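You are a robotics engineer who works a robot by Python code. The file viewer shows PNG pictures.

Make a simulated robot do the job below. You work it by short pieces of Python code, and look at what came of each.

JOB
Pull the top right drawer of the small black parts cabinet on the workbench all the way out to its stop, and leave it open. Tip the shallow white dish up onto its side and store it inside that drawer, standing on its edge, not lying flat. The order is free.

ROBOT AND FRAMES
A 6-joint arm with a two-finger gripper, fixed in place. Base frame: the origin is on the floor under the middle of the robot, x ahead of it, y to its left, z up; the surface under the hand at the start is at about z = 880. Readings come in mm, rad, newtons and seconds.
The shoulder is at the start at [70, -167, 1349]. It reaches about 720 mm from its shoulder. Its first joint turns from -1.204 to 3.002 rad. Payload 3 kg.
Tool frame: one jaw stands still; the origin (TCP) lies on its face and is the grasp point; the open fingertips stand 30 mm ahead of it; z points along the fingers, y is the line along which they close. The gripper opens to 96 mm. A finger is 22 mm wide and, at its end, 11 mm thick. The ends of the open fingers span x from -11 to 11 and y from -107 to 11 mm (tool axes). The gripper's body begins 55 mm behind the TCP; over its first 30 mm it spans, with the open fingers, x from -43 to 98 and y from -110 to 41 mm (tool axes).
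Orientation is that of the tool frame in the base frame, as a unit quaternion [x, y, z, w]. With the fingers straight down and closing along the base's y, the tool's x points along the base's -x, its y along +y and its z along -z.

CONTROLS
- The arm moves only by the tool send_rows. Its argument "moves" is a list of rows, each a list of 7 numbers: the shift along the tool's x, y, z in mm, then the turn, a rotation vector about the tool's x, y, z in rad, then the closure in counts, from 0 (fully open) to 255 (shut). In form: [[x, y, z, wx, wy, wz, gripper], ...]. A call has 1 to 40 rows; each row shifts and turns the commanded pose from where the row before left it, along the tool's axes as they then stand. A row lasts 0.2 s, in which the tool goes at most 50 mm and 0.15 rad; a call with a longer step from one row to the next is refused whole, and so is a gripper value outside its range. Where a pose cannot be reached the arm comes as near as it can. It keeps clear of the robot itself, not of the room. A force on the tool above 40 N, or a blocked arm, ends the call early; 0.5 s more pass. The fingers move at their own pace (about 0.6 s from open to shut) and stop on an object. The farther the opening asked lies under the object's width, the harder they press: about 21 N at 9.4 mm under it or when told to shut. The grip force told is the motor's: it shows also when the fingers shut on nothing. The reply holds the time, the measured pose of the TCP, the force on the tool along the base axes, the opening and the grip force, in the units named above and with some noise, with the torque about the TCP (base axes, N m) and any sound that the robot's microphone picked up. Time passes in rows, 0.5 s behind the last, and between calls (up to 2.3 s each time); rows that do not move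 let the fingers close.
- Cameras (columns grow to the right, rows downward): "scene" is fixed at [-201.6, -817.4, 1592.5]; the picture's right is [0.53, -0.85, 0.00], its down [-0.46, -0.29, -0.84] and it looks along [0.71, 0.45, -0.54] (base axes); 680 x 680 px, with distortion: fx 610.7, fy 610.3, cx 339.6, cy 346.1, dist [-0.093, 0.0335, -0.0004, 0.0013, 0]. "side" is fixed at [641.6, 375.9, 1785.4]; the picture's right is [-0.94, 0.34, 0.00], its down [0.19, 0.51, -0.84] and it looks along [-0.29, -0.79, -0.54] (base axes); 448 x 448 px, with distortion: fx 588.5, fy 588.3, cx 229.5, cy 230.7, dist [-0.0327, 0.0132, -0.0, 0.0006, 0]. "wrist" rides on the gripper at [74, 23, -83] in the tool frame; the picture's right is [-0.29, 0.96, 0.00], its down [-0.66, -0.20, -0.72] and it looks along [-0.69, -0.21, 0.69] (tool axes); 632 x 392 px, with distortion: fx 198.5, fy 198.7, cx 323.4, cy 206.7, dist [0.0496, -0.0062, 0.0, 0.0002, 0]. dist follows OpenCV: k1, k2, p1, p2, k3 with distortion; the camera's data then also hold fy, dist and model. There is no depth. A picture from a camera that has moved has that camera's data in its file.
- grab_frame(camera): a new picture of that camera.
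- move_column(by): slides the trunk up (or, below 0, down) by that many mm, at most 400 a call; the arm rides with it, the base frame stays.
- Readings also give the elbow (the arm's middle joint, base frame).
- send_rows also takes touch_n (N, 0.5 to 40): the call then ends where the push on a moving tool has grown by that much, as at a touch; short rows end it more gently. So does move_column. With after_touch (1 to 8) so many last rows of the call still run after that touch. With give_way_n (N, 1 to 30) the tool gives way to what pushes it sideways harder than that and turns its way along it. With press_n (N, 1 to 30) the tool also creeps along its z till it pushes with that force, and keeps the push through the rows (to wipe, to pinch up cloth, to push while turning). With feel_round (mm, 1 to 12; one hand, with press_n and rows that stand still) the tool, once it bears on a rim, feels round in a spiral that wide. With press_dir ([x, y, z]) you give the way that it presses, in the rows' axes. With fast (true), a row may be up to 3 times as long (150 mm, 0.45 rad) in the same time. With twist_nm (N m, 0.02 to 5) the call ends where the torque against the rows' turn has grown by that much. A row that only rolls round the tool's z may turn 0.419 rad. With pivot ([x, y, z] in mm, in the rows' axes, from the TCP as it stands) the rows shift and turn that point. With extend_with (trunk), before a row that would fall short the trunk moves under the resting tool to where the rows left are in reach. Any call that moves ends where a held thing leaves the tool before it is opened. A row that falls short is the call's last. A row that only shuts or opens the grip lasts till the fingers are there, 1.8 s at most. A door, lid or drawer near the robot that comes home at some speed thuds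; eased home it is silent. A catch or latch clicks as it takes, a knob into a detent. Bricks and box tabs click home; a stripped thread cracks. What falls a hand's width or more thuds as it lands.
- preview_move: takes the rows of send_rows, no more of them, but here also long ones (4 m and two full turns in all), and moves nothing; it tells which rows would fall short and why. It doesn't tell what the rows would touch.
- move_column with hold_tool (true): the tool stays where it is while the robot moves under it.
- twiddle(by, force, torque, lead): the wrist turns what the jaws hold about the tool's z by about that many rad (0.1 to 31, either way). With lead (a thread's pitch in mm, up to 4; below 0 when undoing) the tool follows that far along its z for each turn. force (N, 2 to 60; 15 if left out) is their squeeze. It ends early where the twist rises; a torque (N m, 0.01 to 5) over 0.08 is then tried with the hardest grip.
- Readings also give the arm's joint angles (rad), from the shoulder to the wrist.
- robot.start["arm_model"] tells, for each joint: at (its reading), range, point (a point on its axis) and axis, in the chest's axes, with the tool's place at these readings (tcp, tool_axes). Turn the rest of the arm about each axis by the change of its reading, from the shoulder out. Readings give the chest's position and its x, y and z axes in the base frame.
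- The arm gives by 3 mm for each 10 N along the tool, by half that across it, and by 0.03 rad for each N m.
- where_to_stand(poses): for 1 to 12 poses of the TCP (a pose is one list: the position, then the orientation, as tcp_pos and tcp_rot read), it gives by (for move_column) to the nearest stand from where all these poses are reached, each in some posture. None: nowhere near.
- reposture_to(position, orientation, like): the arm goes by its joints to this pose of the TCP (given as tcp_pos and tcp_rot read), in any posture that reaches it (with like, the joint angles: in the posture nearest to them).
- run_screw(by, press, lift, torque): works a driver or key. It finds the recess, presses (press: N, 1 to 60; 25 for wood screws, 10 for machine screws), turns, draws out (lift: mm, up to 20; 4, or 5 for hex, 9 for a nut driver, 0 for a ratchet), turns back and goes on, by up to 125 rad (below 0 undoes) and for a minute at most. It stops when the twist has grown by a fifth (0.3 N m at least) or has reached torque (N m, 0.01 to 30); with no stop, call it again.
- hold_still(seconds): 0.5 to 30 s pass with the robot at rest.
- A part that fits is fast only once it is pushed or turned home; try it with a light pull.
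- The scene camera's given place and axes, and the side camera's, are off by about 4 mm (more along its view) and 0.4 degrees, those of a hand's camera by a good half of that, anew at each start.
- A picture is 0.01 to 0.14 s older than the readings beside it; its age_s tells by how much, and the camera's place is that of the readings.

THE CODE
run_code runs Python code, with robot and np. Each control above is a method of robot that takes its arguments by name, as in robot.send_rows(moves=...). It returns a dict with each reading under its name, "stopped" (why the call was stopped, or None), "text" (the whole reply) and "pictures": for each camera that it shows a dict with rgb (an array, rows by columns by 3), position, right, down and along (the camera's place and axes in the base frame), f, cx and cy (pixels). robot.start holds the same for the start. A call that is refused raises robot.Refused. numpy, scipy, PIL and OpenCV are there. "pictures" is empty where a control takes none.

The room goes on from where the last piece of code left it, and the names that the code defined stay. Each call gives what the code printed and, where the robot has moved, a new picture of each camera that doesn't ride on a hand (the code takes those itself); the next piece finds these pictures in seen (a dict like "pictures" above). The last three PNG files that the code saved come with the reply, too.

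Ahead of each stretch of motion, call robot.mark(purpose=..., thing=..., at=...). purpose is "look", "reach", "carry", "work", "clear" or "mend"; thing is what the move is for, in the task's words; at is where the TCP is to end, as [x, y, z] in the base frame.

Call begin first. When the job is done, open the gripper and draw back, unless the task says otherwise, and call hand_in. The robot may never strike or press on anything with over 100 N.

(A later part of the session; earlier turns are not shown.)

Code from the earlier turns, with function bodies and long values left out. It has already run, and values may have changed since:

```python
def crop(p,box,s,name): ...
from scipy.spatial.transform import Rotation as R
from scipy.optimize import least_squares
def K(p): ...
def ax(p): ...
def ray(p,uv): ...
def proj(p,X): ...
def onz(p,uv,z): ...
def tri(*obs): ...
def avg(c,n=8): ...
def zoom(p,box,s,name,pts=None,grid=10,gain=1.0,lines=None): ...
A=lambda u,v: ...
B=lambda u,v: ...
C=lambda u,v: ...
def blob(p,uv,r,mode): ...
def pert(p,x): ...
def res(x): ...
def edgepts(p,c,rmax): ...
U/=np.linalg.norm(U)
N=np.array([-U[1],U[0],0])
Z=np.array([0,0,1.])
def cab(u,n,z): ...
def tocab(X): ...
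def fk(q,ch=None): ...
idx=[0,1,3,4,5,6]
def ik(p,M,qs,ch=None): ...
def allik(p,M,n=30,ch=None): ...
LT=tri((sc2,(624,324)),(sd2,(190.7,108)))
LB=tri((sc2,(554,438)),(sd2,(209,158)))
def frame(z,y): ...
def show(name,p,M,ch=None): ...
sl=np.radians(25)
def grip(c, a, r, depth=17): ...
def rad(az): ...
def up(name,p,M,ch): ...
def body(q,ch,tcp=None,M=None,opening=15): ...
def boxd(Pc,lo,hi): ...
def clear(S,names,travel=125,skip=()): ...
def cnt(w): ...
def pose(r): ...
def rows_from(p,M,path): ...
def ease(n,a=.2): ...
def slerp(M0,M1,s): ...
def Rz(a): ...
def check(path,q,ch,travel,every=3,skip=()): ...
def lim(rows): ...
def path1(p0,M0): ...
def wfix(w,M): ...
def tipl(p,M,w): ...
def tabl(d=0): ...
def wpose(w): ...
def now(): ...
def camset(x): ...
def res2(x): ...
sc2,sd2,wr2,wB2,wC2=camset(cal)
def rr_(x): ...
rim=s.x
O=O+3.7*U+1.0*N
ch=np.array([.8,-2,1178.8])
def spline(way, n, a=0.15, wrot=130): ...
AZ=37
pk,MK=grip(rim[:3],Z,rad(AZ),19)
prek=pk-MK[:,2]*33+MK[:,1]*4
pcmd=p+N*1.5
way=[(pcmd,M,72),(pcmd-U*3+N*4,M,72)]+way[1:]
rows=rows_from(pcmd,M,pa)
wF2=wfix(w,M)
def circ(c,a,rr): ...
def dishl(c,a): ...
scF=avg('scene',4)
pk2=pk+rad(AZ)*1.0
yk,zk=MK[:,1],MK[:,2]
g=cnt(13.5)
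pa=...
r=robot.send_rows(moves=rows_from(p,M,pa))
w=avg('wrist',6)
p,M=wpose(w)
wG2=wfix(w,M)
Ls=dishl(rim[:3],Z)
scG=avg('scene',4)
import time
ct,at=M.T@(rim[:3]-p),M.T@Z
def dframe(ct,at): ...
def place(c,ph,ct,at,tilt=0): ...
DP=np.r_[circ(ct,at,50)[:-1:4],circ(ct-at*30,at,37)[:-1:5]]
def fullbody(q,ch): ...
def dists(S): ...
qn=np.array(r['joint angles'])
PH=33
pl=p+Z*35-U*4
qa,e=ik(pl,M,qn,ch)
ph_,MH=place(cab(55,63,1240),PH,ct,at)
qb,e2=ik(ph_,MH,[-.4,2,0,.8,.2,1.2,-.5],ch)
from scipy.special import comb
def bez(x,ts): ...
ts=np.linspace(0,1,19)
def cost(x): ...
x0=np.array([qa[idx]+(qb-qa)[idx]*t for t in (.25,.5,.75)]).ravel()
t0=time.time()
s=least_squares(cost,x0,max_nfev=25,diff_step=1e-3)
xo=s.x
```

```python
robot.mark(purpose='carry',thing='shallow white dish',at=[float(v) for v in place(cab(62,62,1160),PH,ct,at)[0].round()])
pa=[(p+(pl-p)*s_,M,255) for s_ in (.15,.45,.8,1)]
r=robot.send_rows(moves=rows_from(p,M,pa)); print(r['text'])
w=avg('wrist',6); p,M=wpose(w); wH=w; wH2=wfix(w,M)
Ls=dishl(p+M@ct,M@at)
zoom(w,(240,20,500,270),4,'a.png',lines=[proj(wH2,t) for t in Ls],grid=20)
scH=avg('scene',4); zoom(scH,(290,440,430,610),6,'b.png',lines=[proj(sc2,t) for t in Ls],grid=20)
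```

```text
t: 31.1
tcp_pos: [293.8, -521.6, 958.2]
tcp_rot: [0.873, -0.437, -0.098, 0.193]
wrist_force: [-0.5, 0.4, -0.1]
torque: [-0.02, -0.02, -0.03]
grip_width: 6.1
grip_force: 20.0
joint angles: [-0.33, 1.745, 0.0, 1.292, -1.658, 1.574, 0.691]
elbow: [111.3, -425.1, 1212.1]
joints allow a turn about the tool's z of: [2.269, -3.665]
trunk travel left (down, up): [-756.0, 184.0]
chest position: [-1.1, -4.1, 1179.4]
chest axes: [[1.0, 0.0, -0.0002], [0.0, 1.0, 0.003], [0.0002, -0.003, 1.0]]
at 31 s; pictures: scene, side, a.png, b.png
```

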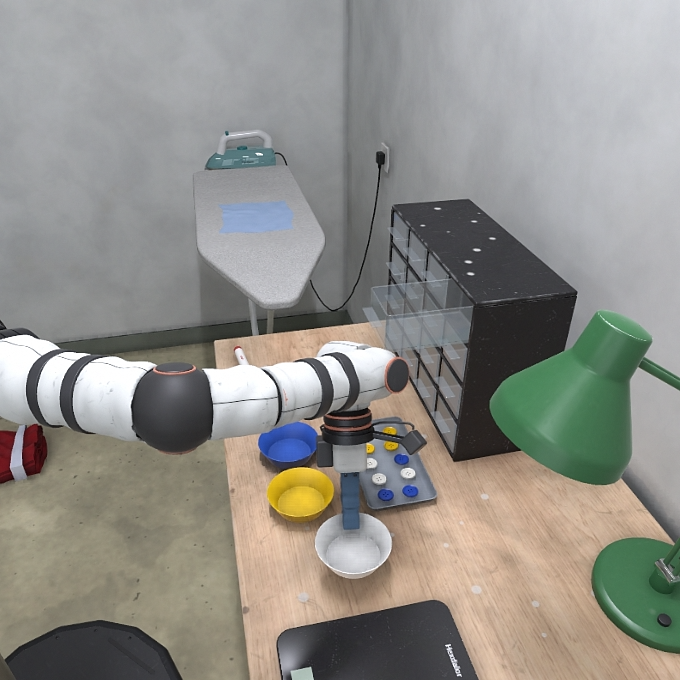

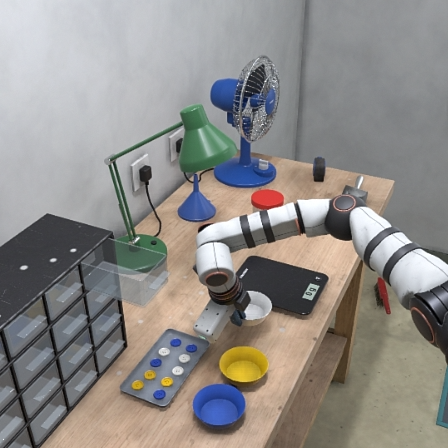

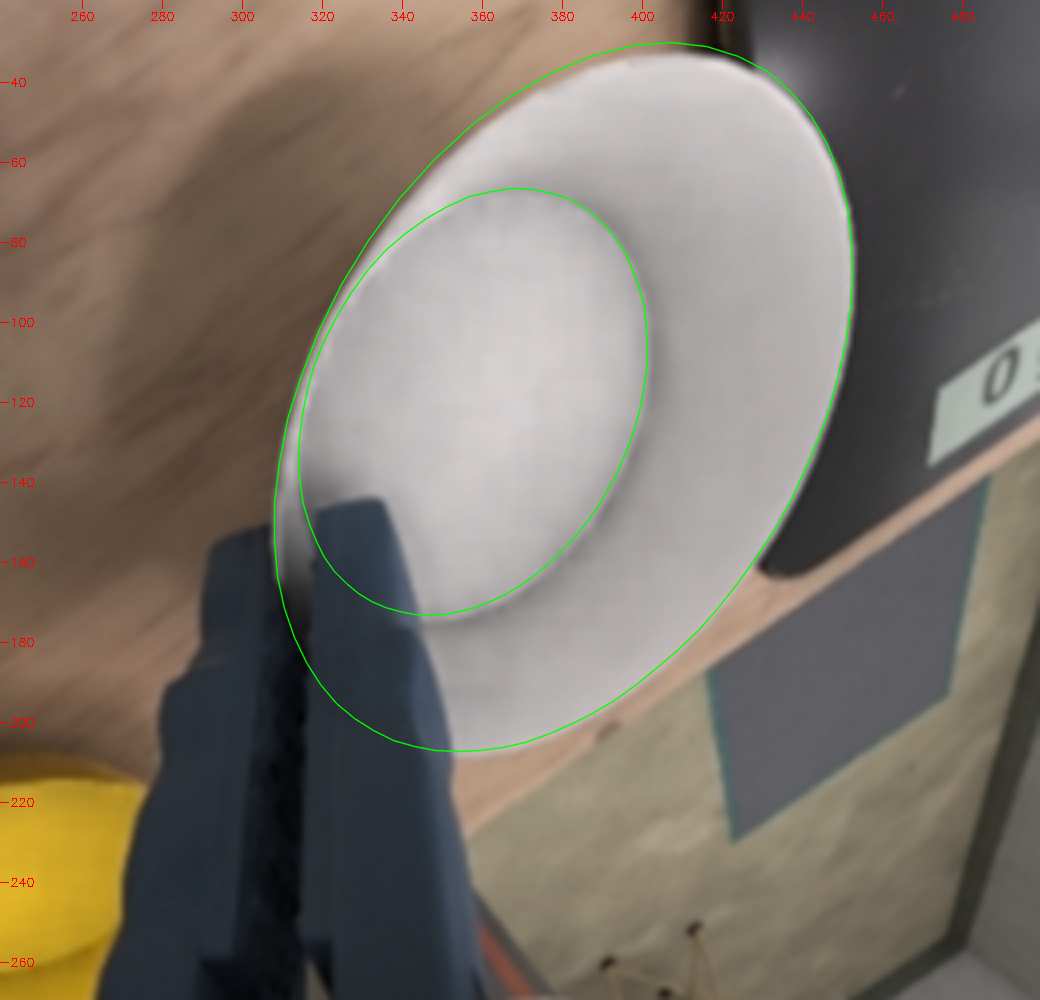

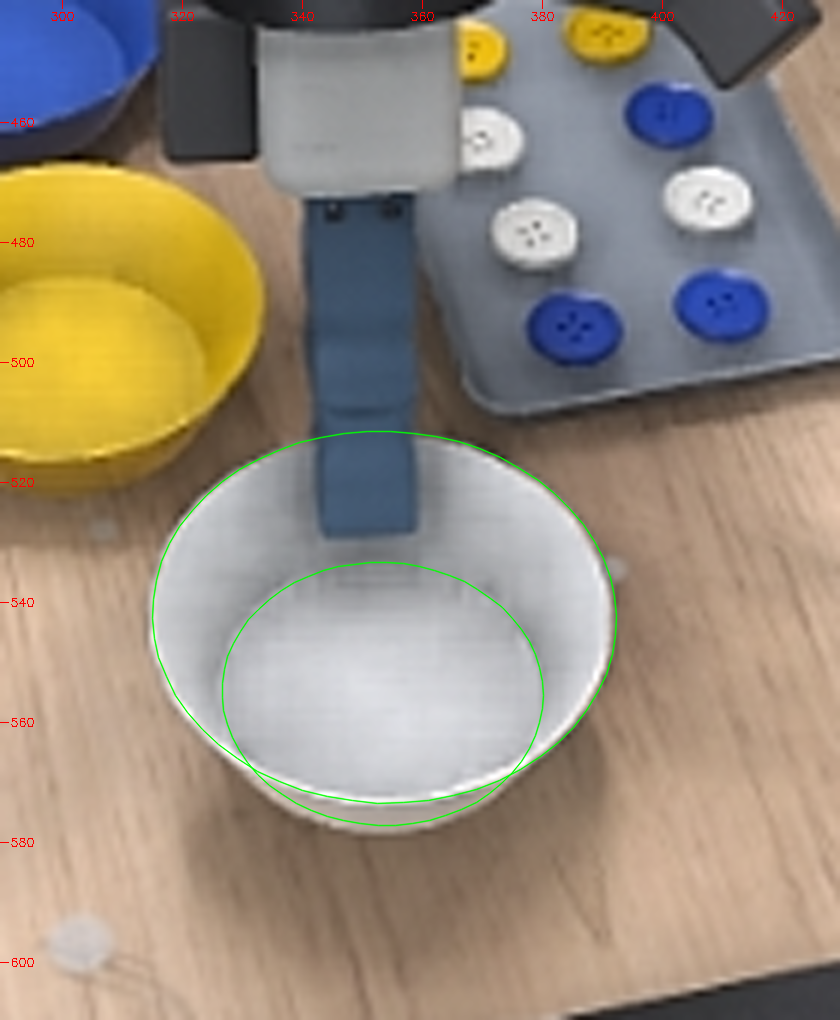

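```python
qn=np.array(r['joint angles']); qa,e=ik(p,M,qn,ch); print(qa.round(2),e)
cost0=cost
def cost2(x): return np.r_[cost0(x),np.maximum(0,bez(x,ts)[:,5]-1.85)*6]
s=least_squares(cost2,xo,max_nfev=40,diff_step=1e-3); xo=s.x
tt=np.linspace(0,1,300); F=[fk(q,ch)[:2] for q in bez(xo,tt)]
al=np.r_[0,np.cumsum([np.hypot(np.linalg.norm(b[0]-a[0]),150*R.from_matrix(a[1].T@b[1]).magnitude()) for a,b in zip(F[:-1],F[1:])])]
Q=bez(xo,np.interp(ease(30,.2),al/al[-1],tt))
def orth(Mx): u_,_,v_=np.linalg.svd(Mx); return u_@v_
pa=[(fk(q,ch)[0],orth(fk(q,ch)[1]),255) for q in Q]; rows=rows_from(p,M,pa); print(lim(rows))
for q in Q[1::2]:
    p_,M_,ps=fk(q,ch); c=clear(*fullbody(q,ch)); print(q.round(2),tocab(p_+M_@ct),c['drawer'],c['cab'],c['lamp'],c['table'])
print(robot.preview_move(moves=rows)['text'])
```

```text
[-0.37  1.76  0.    1.27 -1.63  1.55  0.68] 1.617518766285536e-10
(30, np.float64(22.1), np.float64(0.109))
[-0.36  1.78  0.    1.27 -1.61  1.56  0.66] [-170.8  212.2  952.7] (38, 'wrist') (141, 'wrist') (135, 'wrist') (41, 'dish')
[-0.35  1.83  0.    1.26 -1.55  1.59  0.62] [-164.1  210.2  974.3] (31, 'wrist') (136, 'wrist') (135, 'wrist') (62, 'dish')
[-0.33  1.91  0.    1.23 -1.45  1.64  0.55] [-149.1  208.7 1007.3] (31, 'wrist') (127, 'cam') (137, 'wrist') (93, 'dish')
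[-0.29  1.99  0.    1.2  -1.31  1.69  0.46] [-127.   209.1 1041.4] (41, 'housing') (116, 'cam') (142, 'wrist') (124, 'dish')
[-0.25  2.03  0.    1.15 -1.17  1.72  0.37] [-103.3  209.9 1070.6] (32, 'housing') (109, 'cam') (144, 'wrist') (150, 'dish')
[-0.2   2.05  0.    1.08 -1.02  1.75  0.29] [ -80.8  209.3 1097.9] (50, 'cam') (107, 'cam') (142, 'wrist') (173, 'dish')
[-0.17  2.07  0.    1.01 -0.87  1.77  0.2 ] [ -61.   206.6 1125.8] (58, 'dish') (114, 'cam') (136, 'wrist') (199, 'dish')
[-0.14  2.07  0.    0.92 -0.72  1.79  0.12] [ -44.3  201.3 1155.4] (44, 'dish') (128, 'cam') (130, 'wrist') (227, 'dish')
[-0.14  2.08  0.    0.82 -0.56  1.8   0.03] [ -29.6  192.8 1186.5] (36, 'dish') (144, 'dish') (124, 'wrist') (240, 'upper')
[-0.17  2.09  0.    0.74 -0.38  1.78 -0.08] [ -13.8  179.1 1217.6] (29, 'dish') (132, 'dish') (119, 'wrist') (240, 'upper')
[-0.23  2.09  0.    0.67 -0.19  1.71 -0.2 ] [   7.5  156.  1243.8] (32, 'dish') (118, 'dish') (111, 'wrist') (240, 'upper')
[-0.32  2.08  0.    0.65  0.01  1.57 -0.34] [  32.6  121.5 1255.8] (34, 'dish') (92, 'dish') (97, 'wrist') (240, 'upper')
[-0.39  2.06  0.    0.68  0.16  1.42 -0.43] [  48.5   88.6 1251.4] (29, 'dish') (63, 'dish') (83, 'wrist') (240, 'upper')
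[-0.44  2.05  0.    0.71  0.23  1.33 -0.48] [  53.9   69.2 1243.4] (21, 'dish') (42, 'dish') (76, 'wrist') (240, 'upper')
[-0.45  2.04  0.    0.71  0.25  1.3  -0.5 ] [  55.   63. 1240.] (18, 'dish') (36, 'dish') (74, 'wrist') (240, 'upper')
every row is in reach
at 31 s; pictures: scene, side
```

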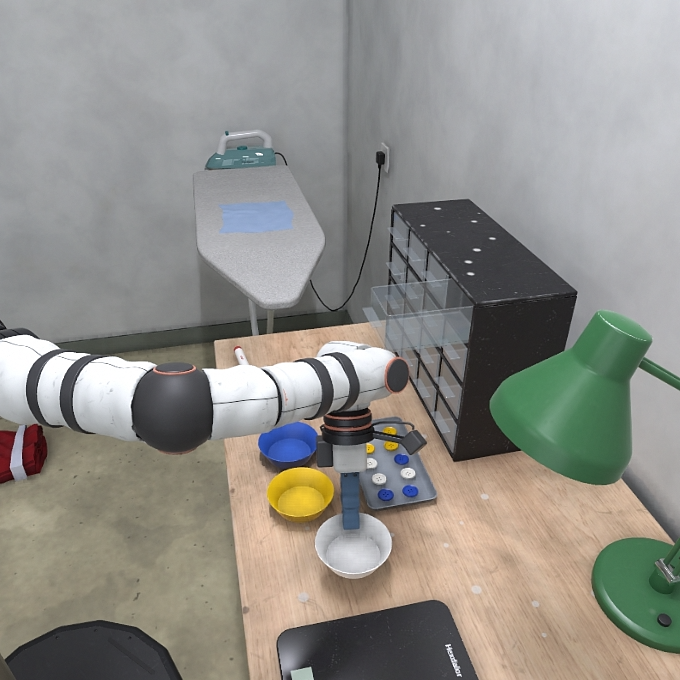

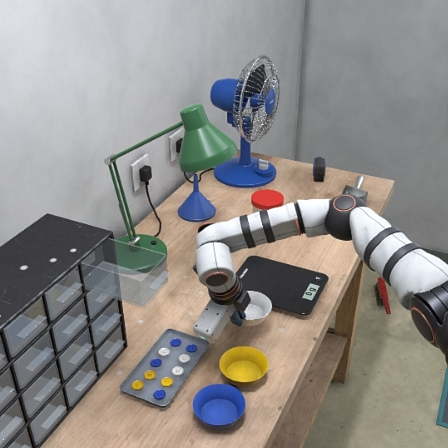

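```python
r=robot.send_rows(moves=rows); print(r['text'])
w=avg('wrist',6); p,M=wpose(w); wI=w; wI2=wfix(w,M); print(p-ph_,R.from_matrix(M@MH.T).as_rotvec(),tocab(p+M@ct))
DL=[[cab(9.5,0,z),cab(9.5,124,z),cab(93.7,124,z),cab(93.7,0,z)] for z in (1169,1110)]
Ls=dishl(p+M@ct,M@at)+DL
zoom(w,(200,20,600,300),3,'a.png',lines=[proj(wI2,t) for t in Ls],grid=20)
scI=avg('scene',6); sdI=avg('side',6)
zoom(scI,(350,180,500,370),6,'b.png',lines=[proj(sc2,t) for t in Ls],grid=20)
zoom(sdI,(70,170,200,320),7,'c.png',lines=[proj(sd2,t) for t in Ls],grid=20)
```

```text
t: 38.1
tcp_pos: [493.9, -484.8, 1282.7]
tcp_rot: [0.809, -0.165, 0.419, -0.378]
wrist_force: [0.5, 0.0, -0.7]
torque: [-0.02, 0.01, 0.0]
grip_width: 6.1
grip_force: 19.7
joint angles: [-0.428, 2.047, 0.0, 0.74, 0.232, 1.283, -0.49]
elbow: [143.7, -402.2, 1274.7]
joints allow a turn about the tool's z of: [3.491, -2.443]
trunk travel left (down, up): [-756.0, 184.0]
chest position: [-0.8, -4.2, 1179.4]
chest axes: [[1.0, 0.0, -0.0004], [0.0, 1.0, 0.003], [0.0004, -0.003, 1.0]]
[ 1.3454  1.1446 -0.1637] [-0.0056  0.0056  0.004 ] [  56.5   62.9 1239.7]
at 38 s; pictures: scene, side, a.png, b.png, c.png
```

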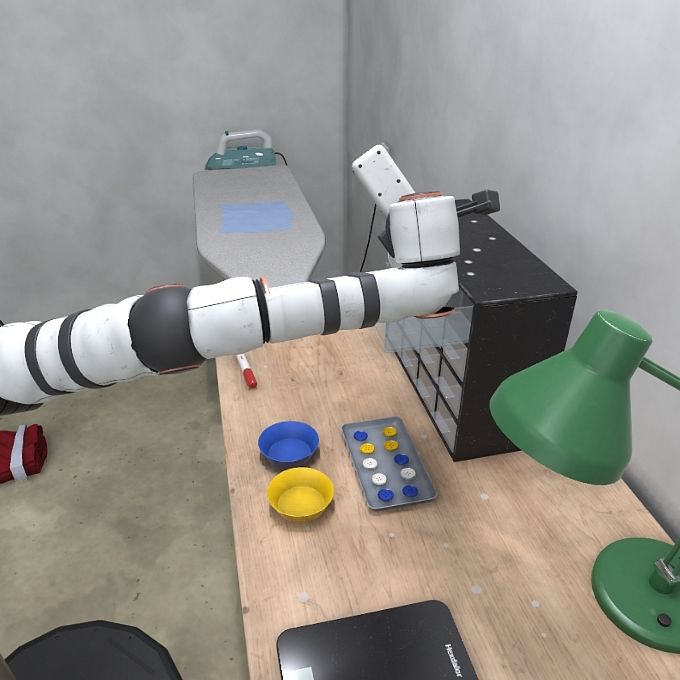

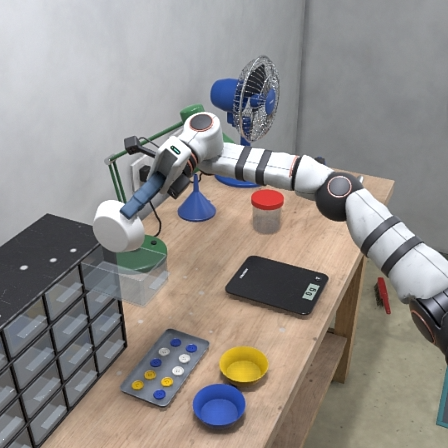

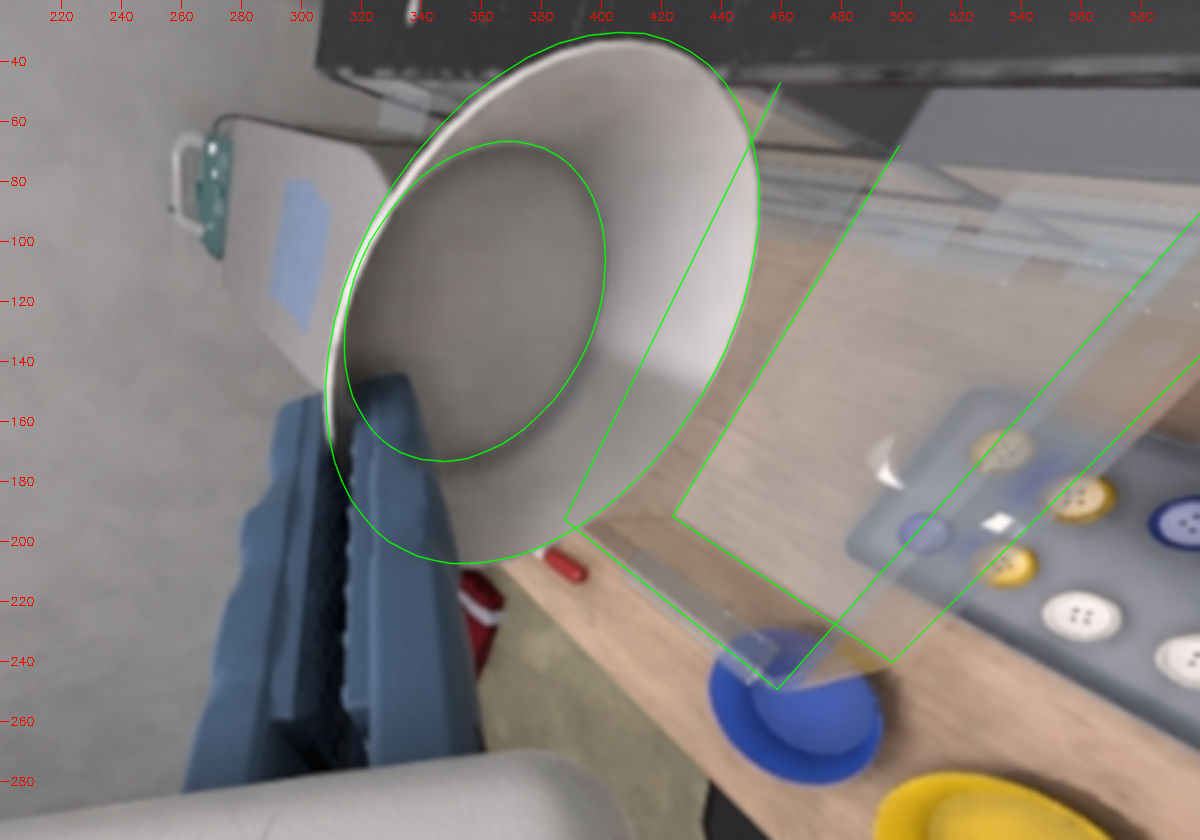

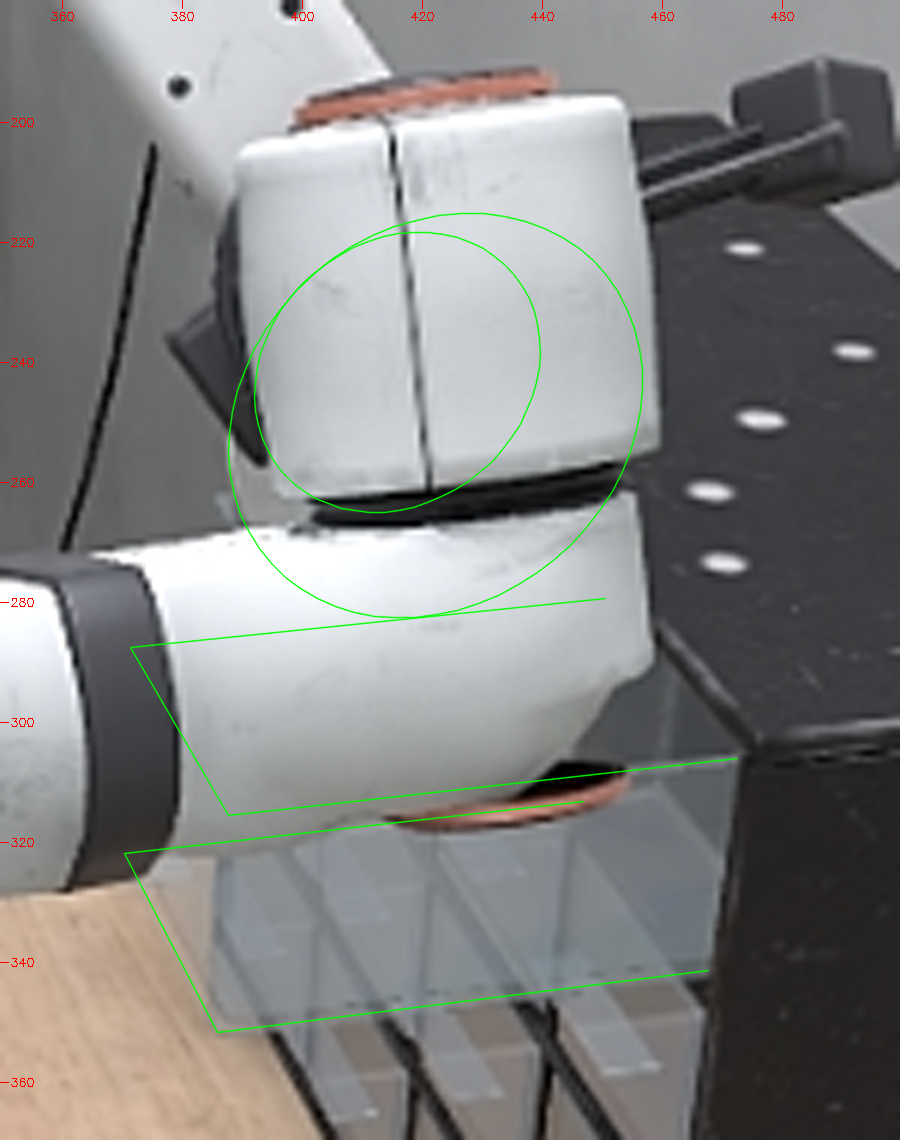

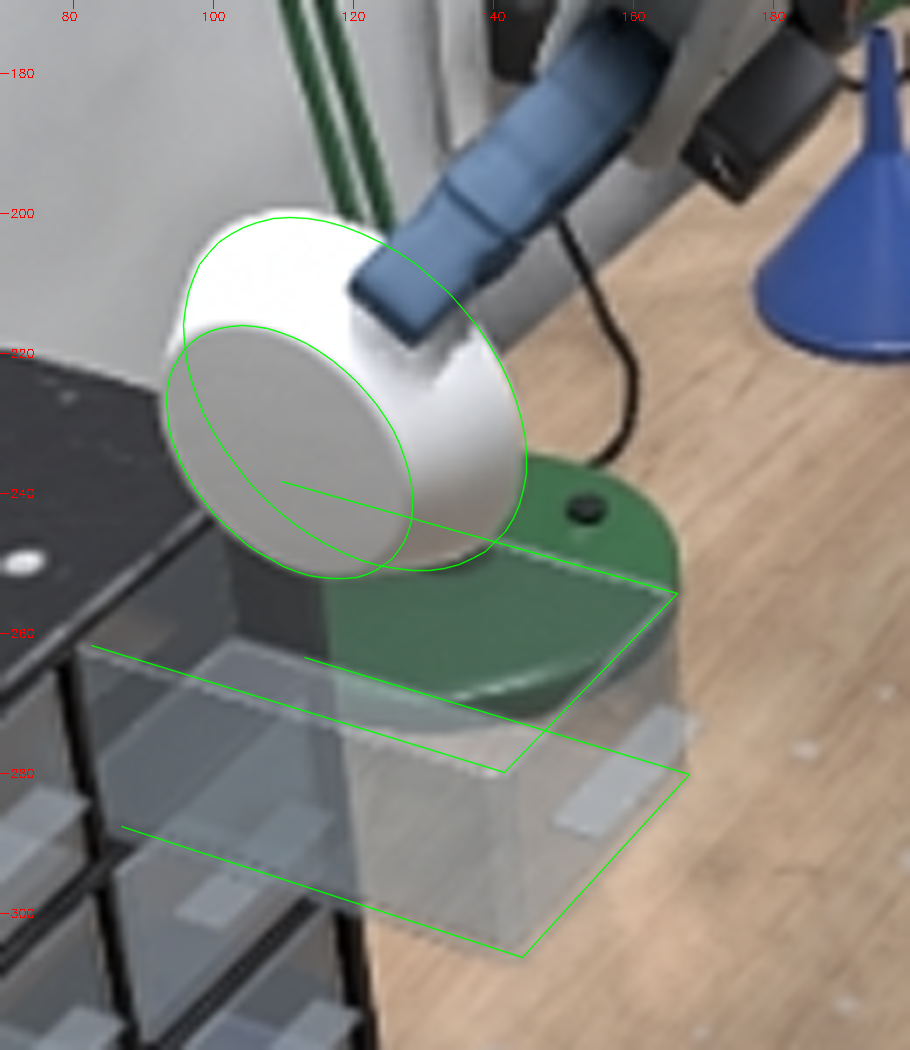

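```python
def PL(u,n,z): return (*place(cab(u,n,z),PH,ct,at),255)
pa=[PL(56.5,62.9+(61-62.9)*min(1,2*s_),1239.7+(1172-1239.7)*s_) for s_ in np.linspace(0,1,15)[1:]]
pa+=[PL(57,61,1168.5),PL(58,61,1166.5)]+[PL(58+k*.9,61,1166.5-k*.25) for k in range(1,10)]
rows=rows_from(p,M,pa); print(lim(rows),robot.preview_move(moves=rows)['text'])
r=robot.send_rows(moves=rows,touch_n=1.5); print(r['text'])
w=avg('wrist',6); p,M=wpose(w); wJ2=wfix(w,M); print(tocab(p+M@ct),(M@at)@np.array([U,N,Z]).T)
Ls=dishl(p+M@ct,M@at)+DL
zoom(w,(240,10,540,260),4,'a.png',lines=[proj(wJ2,t) for t in Ls],grid=20)
sdI=avg('side',6); zoom(sdI,(70,200,190,320),8,'b.png',grid=20)
```

```text
(25, np.float64(5.0), np.float64(0.009)) every row is in reach
t: 43.3
tcp_pos: [498.7, -481.1, 1208.8]
tcp_rot: [0.806, -0.164, 0.422, -0.382]
wrist_force: [0.2, -0.4, -0.3]
torque: [0.0, 0.01, 0.01]
grip_width: 6.1
grip_force: 20.3
joint angles: [-0.361, 1.885, 0.0, 0.963, 0.115, 1.098, -0.593]
elbow: [125.1, -414.4, 1244.7]
joints allow a turn about the tool's z of: [3.491, -2.269]
trunk travel left (down, up): [-756.0, 184.0]
chest position: [-0.8, -4.3, 1179.4]
chest axes: [[1.0, 0.0, -0.0004], [0.0, 1.0, 0.0031], [0.0004, -0.0031, 1.0]]
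stopped in row 24: the force on the tool changed by as much as was asked; the commanded pose now lies on the row's line, as far along as the tool got
[  63.1   61.6 1165.4] [-1.     -0.0025 -0.0027]
at 43 s; pictures: scene, side, a.png, b.png
```

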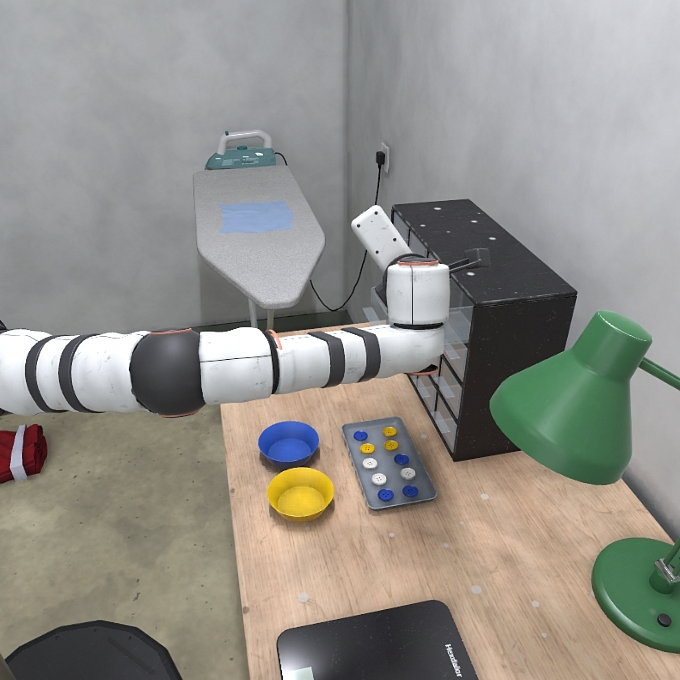

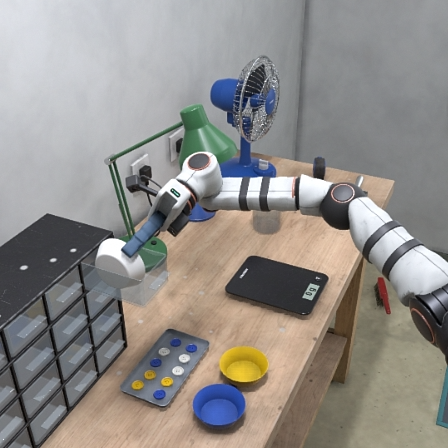

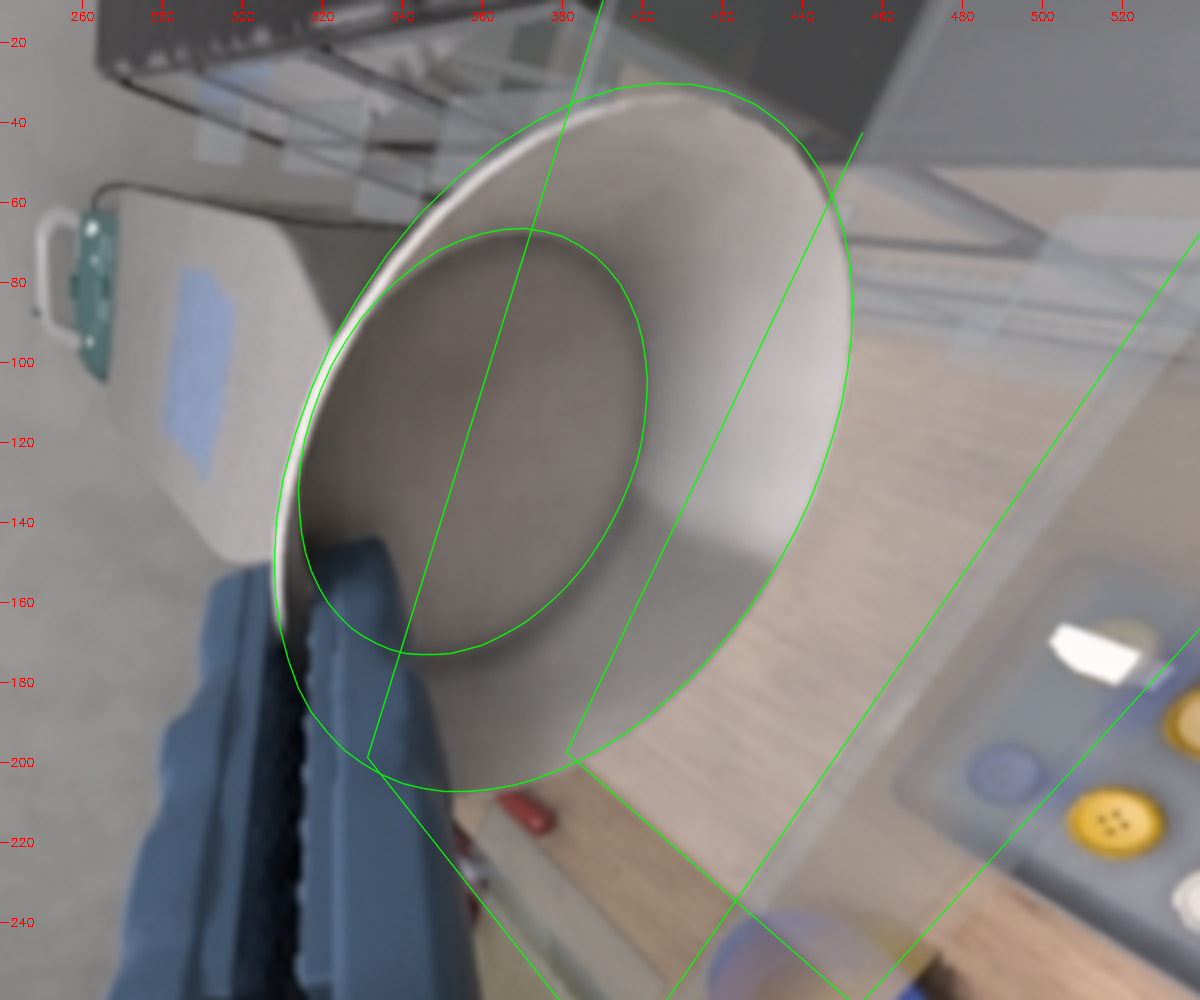

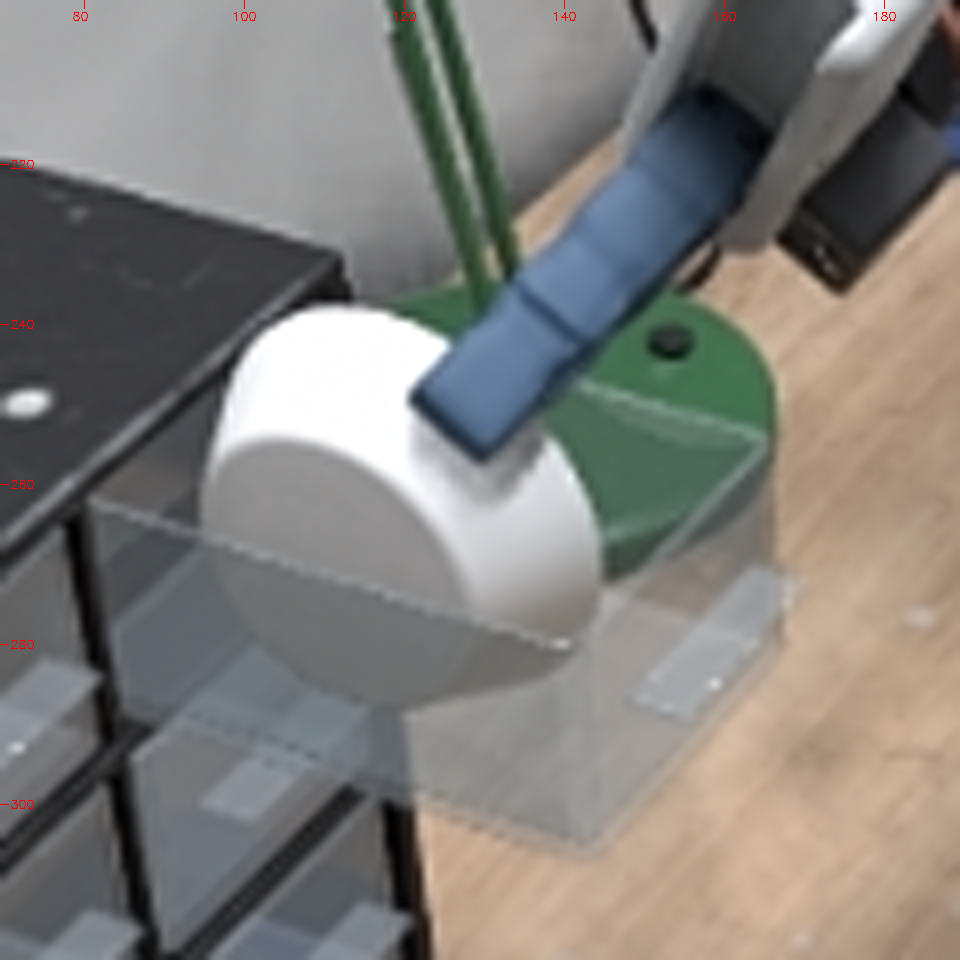

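```python
pa=[(p-U*.3-Z*k*1.0,M,255) for k in range(1,12)]
r=robot.send_rows(moves=rows_from(p,M,pa),touch_n=1.5); print(r['text'])
w=avg('wrist',6); p,M=wpose(w); wJ2=wfix(w,M); print(tocab(p+M@ct),(M@at)@np.array([U,N,Z]).T)
cfin,afin=p+M@ct,M@at
Ls=dishl(cfin,afin)+DL
zoom(w,(240,10,540,260),4,'a.png',lines=[proj(wJ2,t) for t in Ls],grid=20)
sdI=avg('side',6); zoom(sdI,(70,200,190,320),8,'b.png',grid=20)
```

```text
t: 45.1
tcp_pos: [499.5, -481.3, 1202.6]
tcp_rot: [0.806, -0.164, 0.422, -0.382]
wrist_force: [0.0, 0.4, -0.2]
torque: [-0.03, 0.04, -0.02]
grip_width: 6.1
grip_force: 19.8
joint angles: [-0.368, 1.876, 0.0, 0.972, 0.117, 1.089, -0.606]
elbow: [124.4, -417.3, 1240.6]
joints allow a turn about the tool's z of: [3.491, -2.269]
trunk travel left (down, up): [-756.0, 184.0]
chest position: [-0.8, -4.3, 1179.4]
chest axes: [[1.0, 0.0, -0.0004], [0.0, 1.0, 0.0031], [0.0004, -0.0031, 1.0]]
stopped in row 7: the force on the tool changed by as much as was asked; the commanded pose now lies on the row's line, as far along as the tool got
[  63.    60.9 1159.4] [-1.     -0.0035 -0.0016]
at 45 s; pictures: scene, side, a.png, b.png
```

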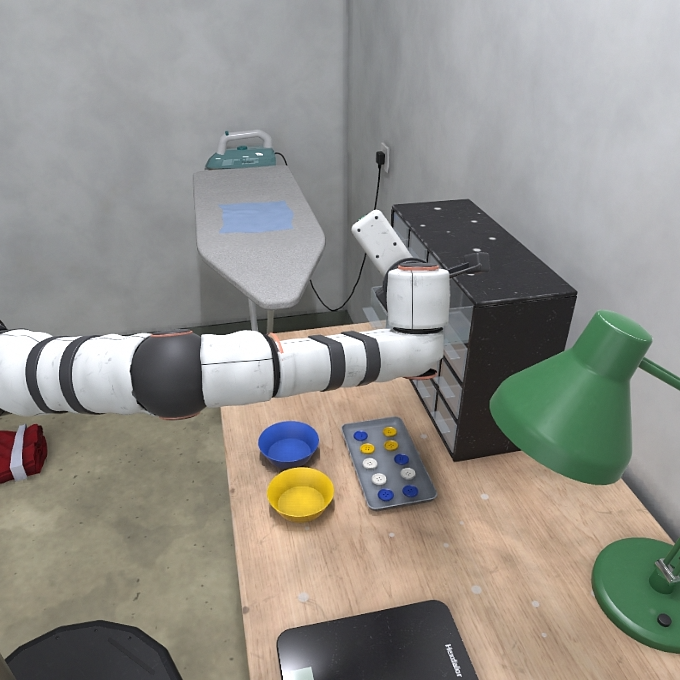

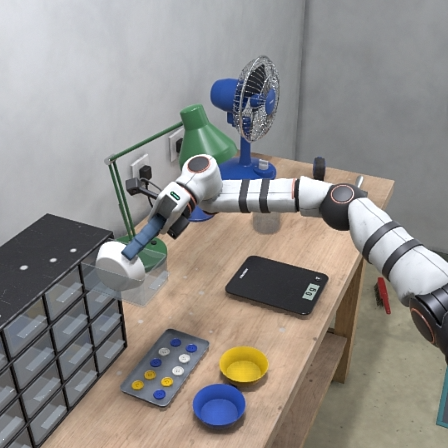

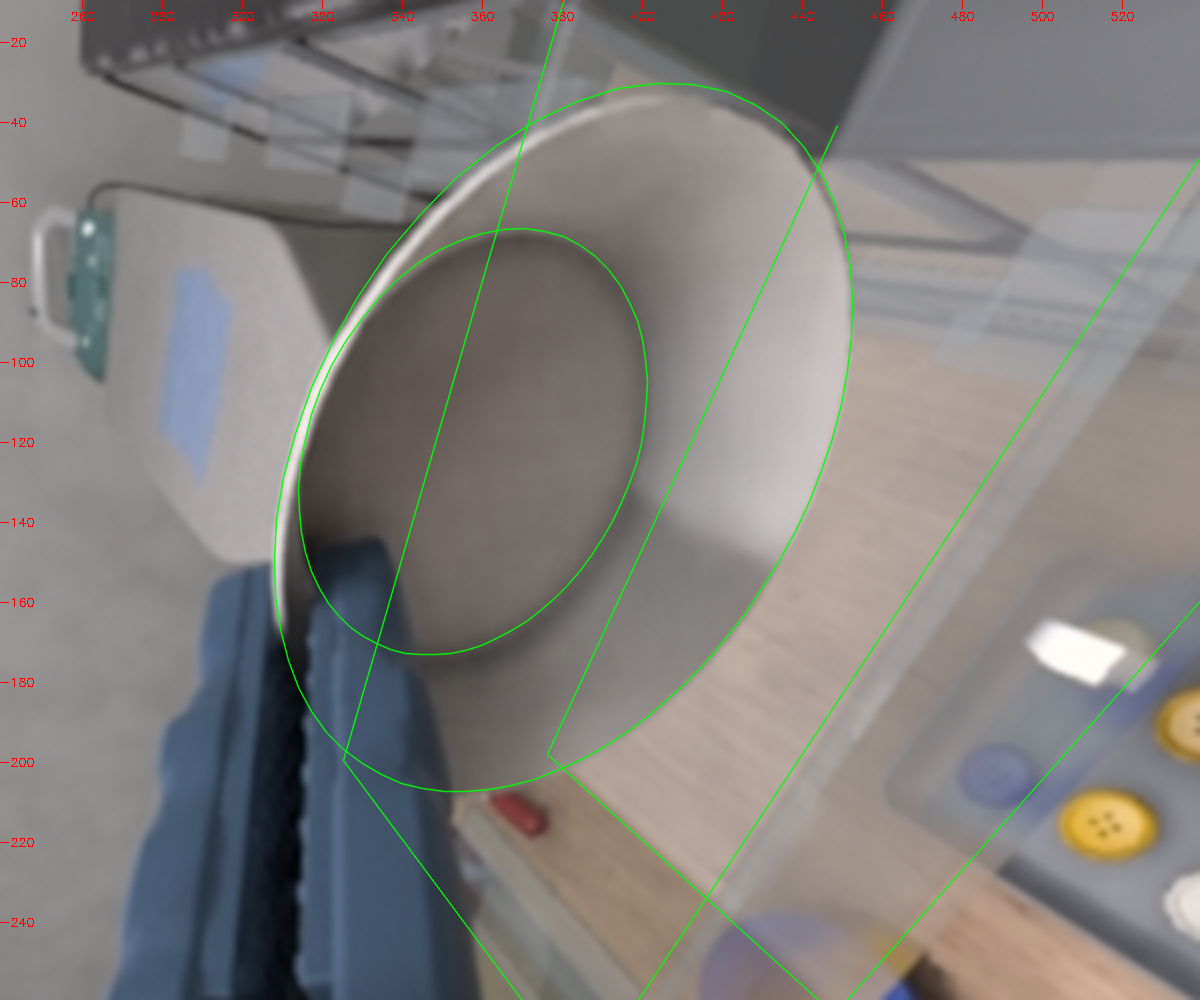

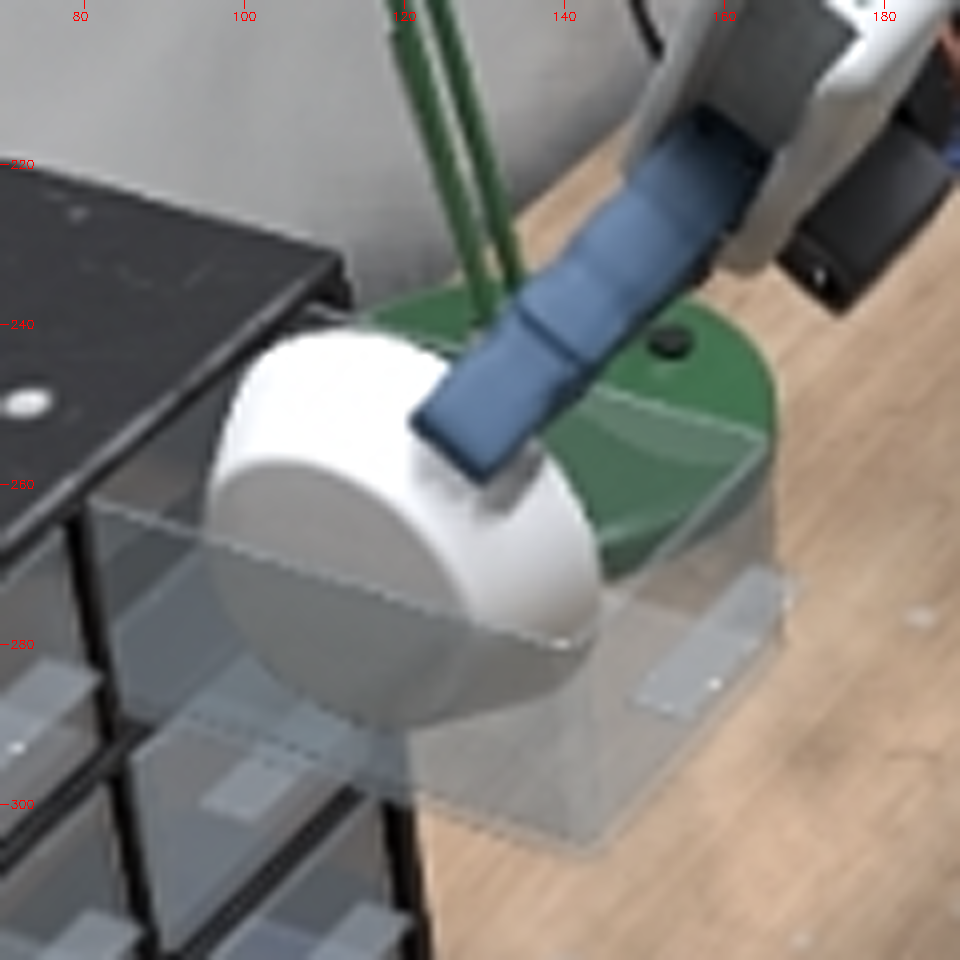

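```python
yk,zk=M[:,1],M[:,2]
Mend=Rz(np.radians(20))@M
pend=p-zk*30+Z*80+N*85
way=[(p,M,30),(p+yk*2.5-zk*2,M,30),(p+yk*3-zk*26,M,40),(p-zk*40+Z*15+N*15,slerp(M,Mend,.15),75),(pend,Mend,96)]
pa=[(p+yk*1.2-zk*.3,M,cnt(30)),(p+yk*2.5-zk*2,M,cnt(30))]+spline(way[1:],14,.35); rows=rows_from(p,M,pa); print(lim(rows))
q=check(pa,np.array(r['joint angles']),ch,125,2)
print(robot.preview_move(moves=rows)['text'])
robot.mark(purpose='clear',thing='shallow white dish',at=[float(v) for v in pend.round()])
r=robot.send_rows(moves=[[0,0,0,0,0,0,cnt(30)]]); print(r['text'])
w=avg('wrist',6); p,M=wpose(w); wJ2=wfix(w,M)
zoom(w,(240,10,540,260),4,'a.png',lines=[proj(wJ2,t) for t in Ls],grid=20)
```

```text
(16, np.float64(16.4), np.float64(0.051))
0 [-0.41  1.88  0.    0.94  0.16  1.11 -0.63] 0.0 {'cab': (67, 'fixed'), 'tabs': (119, 'fixed'), 'drawer': (4, 'fixed'), 'lamp': (72, 'wrist'), 'table': (240, 'upper')}
2 [-0.4   1.88  0.    0.93  0.15  1.13 -0.63] 0.0 {'cab': (67, 'fixed'), 'tabs': (119, 'fixed'), 'drawer': (4, 'fixed'), 'lamp': (68, 'wrist'), 'table': (240, 'upper')}
4 [-0.36  1.85  0.    0.89  0.1   1.17 -0.61] 0.0 {'cab': (69, 'fixed'), 'tabs': (124, 'fixed'), 'drawer': (9, 'fixed'), 'lamp': (55, 'wrist'), 'table': (240, 'upper')}
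6 [-0.21  1.8   0.    0.89 -0.07  1.24 -0.52] 0.0 {'cab': (88, 'fixed'), 'tabs': (146, 'fixed'), 'drawer': (25, 'fixed'), 'lamp': (44, 'wrist'), 'table': (240, 'upper')}
8 [-0.13  1.81  0.    0.86 -0.12  1.36 -0.49] 0.0 {'cab': (117, 'fixed'), 'tabs': (177, 'fixed'), 'drawer': (48, 'fixed'), 'lamp': (42, 'wrist'), 'table': (240, 'upper')}
10 [-0.09  1.84  0.    0.86 -0.11  1.47 -0.48] 0.0 {'cab': (149, 'fixed'), 'tabs': (209, 'fixed'), 'drawer': (72, 'fixed'), 'lamp': (49, 'wrist'), 'table': (240, 'upper')}
12 [-0.1   1.88  0.    0.86 -0.07  1.55 -0.49] 0.0 {'cab': (166, 'cam'), 'tabs': (235, 'fixed'), 'drawer': (95, 'fixed'), 'lamp': (61, 'wrist'), 'table': (240, 'upper')}
14 [-0.11  1.91  0.    0.86 -0.03  1.59 -0.5 ] 0.0 {'cab': (174, 'cam'), 'tabs': (249, 'fixed'), 'drawer': (107, 'fixed'), 'lamp': (69, 'wrist'), 'table': (240, 'upper')}
15 [-0.12  1.92  0.    0.86 -0.02  1.6  -0.5 ] 0.0 {'cab': (175, 'cam'), 'tabs': (250, 'fixed'), 'drawer': (108, 'fixed'), 'lamp': (70, 'wrist'), 'table': (240, 'upper')}
every row is in reach
t: 45.9
tcp_pos: [499.1, -481.0, 1202.6]
tcp_rot: [0.806, -0.165, 0.42, -0.383]
wrist_force: [0.0, -0.4, 0.1]
mean force: [0.14, -0.15, 0.12]
torque: [0.0, 0.0, 0.0]
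grip_width: 30.0
grip_force: 0.2
joint angles: [-0.363, 1.873, 0.0, 0.974, 0.112, 1.089, -0.602]
elbow: [123.7, -416.8, 1241.8]
joints allow a turn about the tool's z of: [3.491, -2.269]
trunk travel left (down, up): [-756.0, 184.0]
chest position: [-0.8, -4.2, 1179.4]
chest axes: [[1.0, 0.0, -0.0004], [0.0, 1.0, 0.0031], [0.0004, -0.0031, 1.0]]
at 46 s; pictures: scene, side, a.png
```

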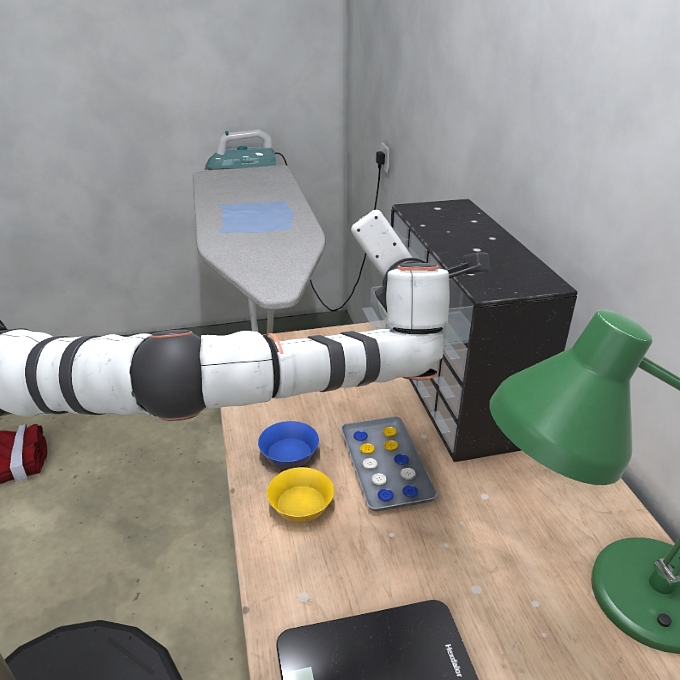

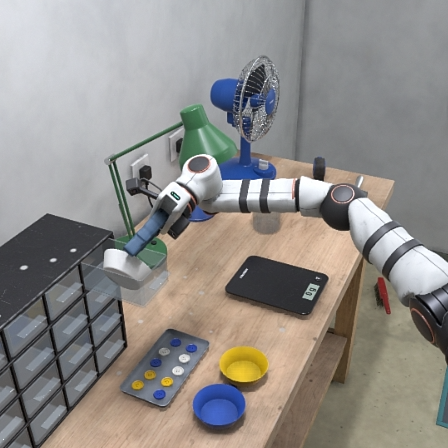

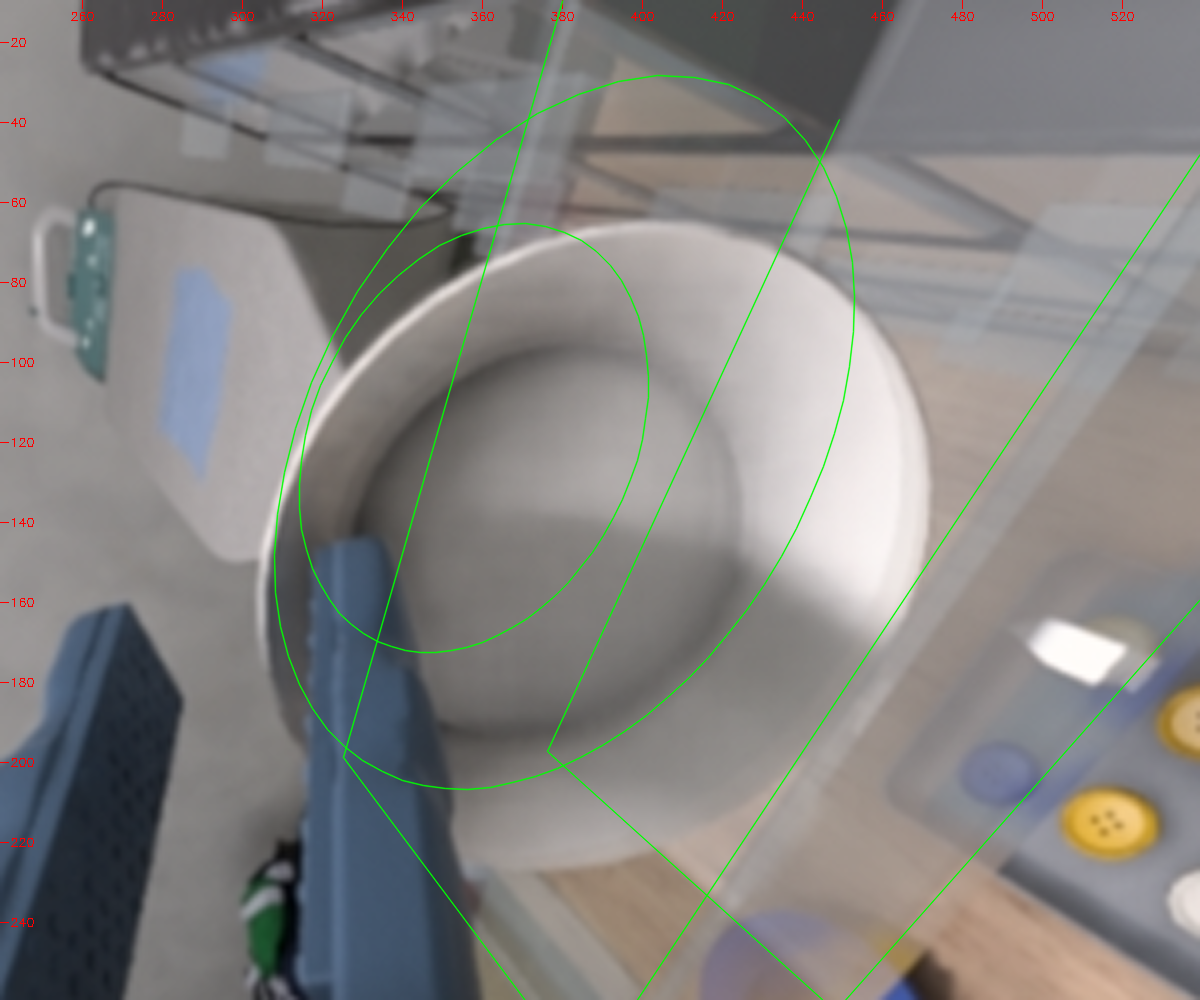

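```python
wK=avg('wrist',8); wK2=wfix(wK,M); sdK=avg('side',8)
Zp=lambda u,v:(240+(u+.5)/4-.5,10+(v+.5)/4-.5)
rimpx=[Zp(*t) for t in [(256,600),(275,497),(320,400),(400,317),(500,255),(650,221),(780,250),(870,330),(920,420),(930,500),(915,580),(770,795),(650,850),(530,872),(275,700)]]
flpx=[Zp(*t) for t in [(360,520),(410,425),(490,365),(570,350),(680,395),(738,490),(720,600),(620,705),(500,738)]]
def fitdish(obs,x0):
    def axis(x): return (-U*np.cos(x[4])+N*np.sin(x[4]))*np.cos(x[3])+Z*np.sin(x[3])
    def f(x):
        c=cab(*x[:3]);a=axis(x);out=[]
        for cam,px,dep,rr,wt in obs:
            for uv in px:
                o,d=ray(cam,uv);cc=c-a*dep;X=o+d*((cc-o)@a)/(d@a);out.append(wt*(np.linalg.norm(X-cc)-rr))
        return np.array(out)
    s=least_squares(f,x0,loss='soft_l1'); print('centre',s.x[:3].round(1),'lean,yaw',np.degrees(s.x[3:]).round(1),'rms',np.std(s.fun).round(2)); return cab(*s.x[:3]),axis(s.x)
c_,a_=fitdish([(wK2,rimpx,0,50.2,1),(wK2,flpx,27.8,35.5,.5)],[55,70,1155,.4,0])
Ls=dishl(c_,a_)
for nm,cc in (('rim',circ(c_,a_,50.2)),('base',circ(c_-30*a_,a_,36.3))):
    T=np.array([tocab(v) for v in cc]); print(nm,'min',T.min(0),'max',T.max(0))
print('tip corners',[tocab(p+M@np.array(v)) for v in [(-11,0,30),(11,0,30)]])
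for v in [(-11,0,30),(11,0,30),(-11,11,30)]:
    d=p+M@np.array(v)-c_; h=-(d@a_); print('depth',h.round(1),'radial gap',(48.5-h*np.tan(sl)-np.linalg.norm(d+h*a_)).round(1))
zoom(wK,(240,10,540,260),4,'a.png',lines=[proj(wK2,t) for t in Ls],grid=20)
zoom(sdK,(70,200,190,320),8,'b.png',grid=20,lines=[proj(sd2,t) for t in Ls])
```

```text
centre [  56.7   73.9 1158.8] lean,yaw [26.4 -1.2] rms 0.31
rim min [  34.4   23.7 1113.8] max [  79.   124.1 1203.7]
base min [  67.4   38.1 1112.9] max [  99.7  110.7 1177.9]
tip corners [array([  78.4,   91.4, 1185.3]), array([  78.5,   73.1, 1197.4])]
depth 8.0 radial gap 7.1
depth 2.3 radial gap 3.1
depth 7.4 radial gap 18.3
at 46 s; pictures: a.png, b.png
```

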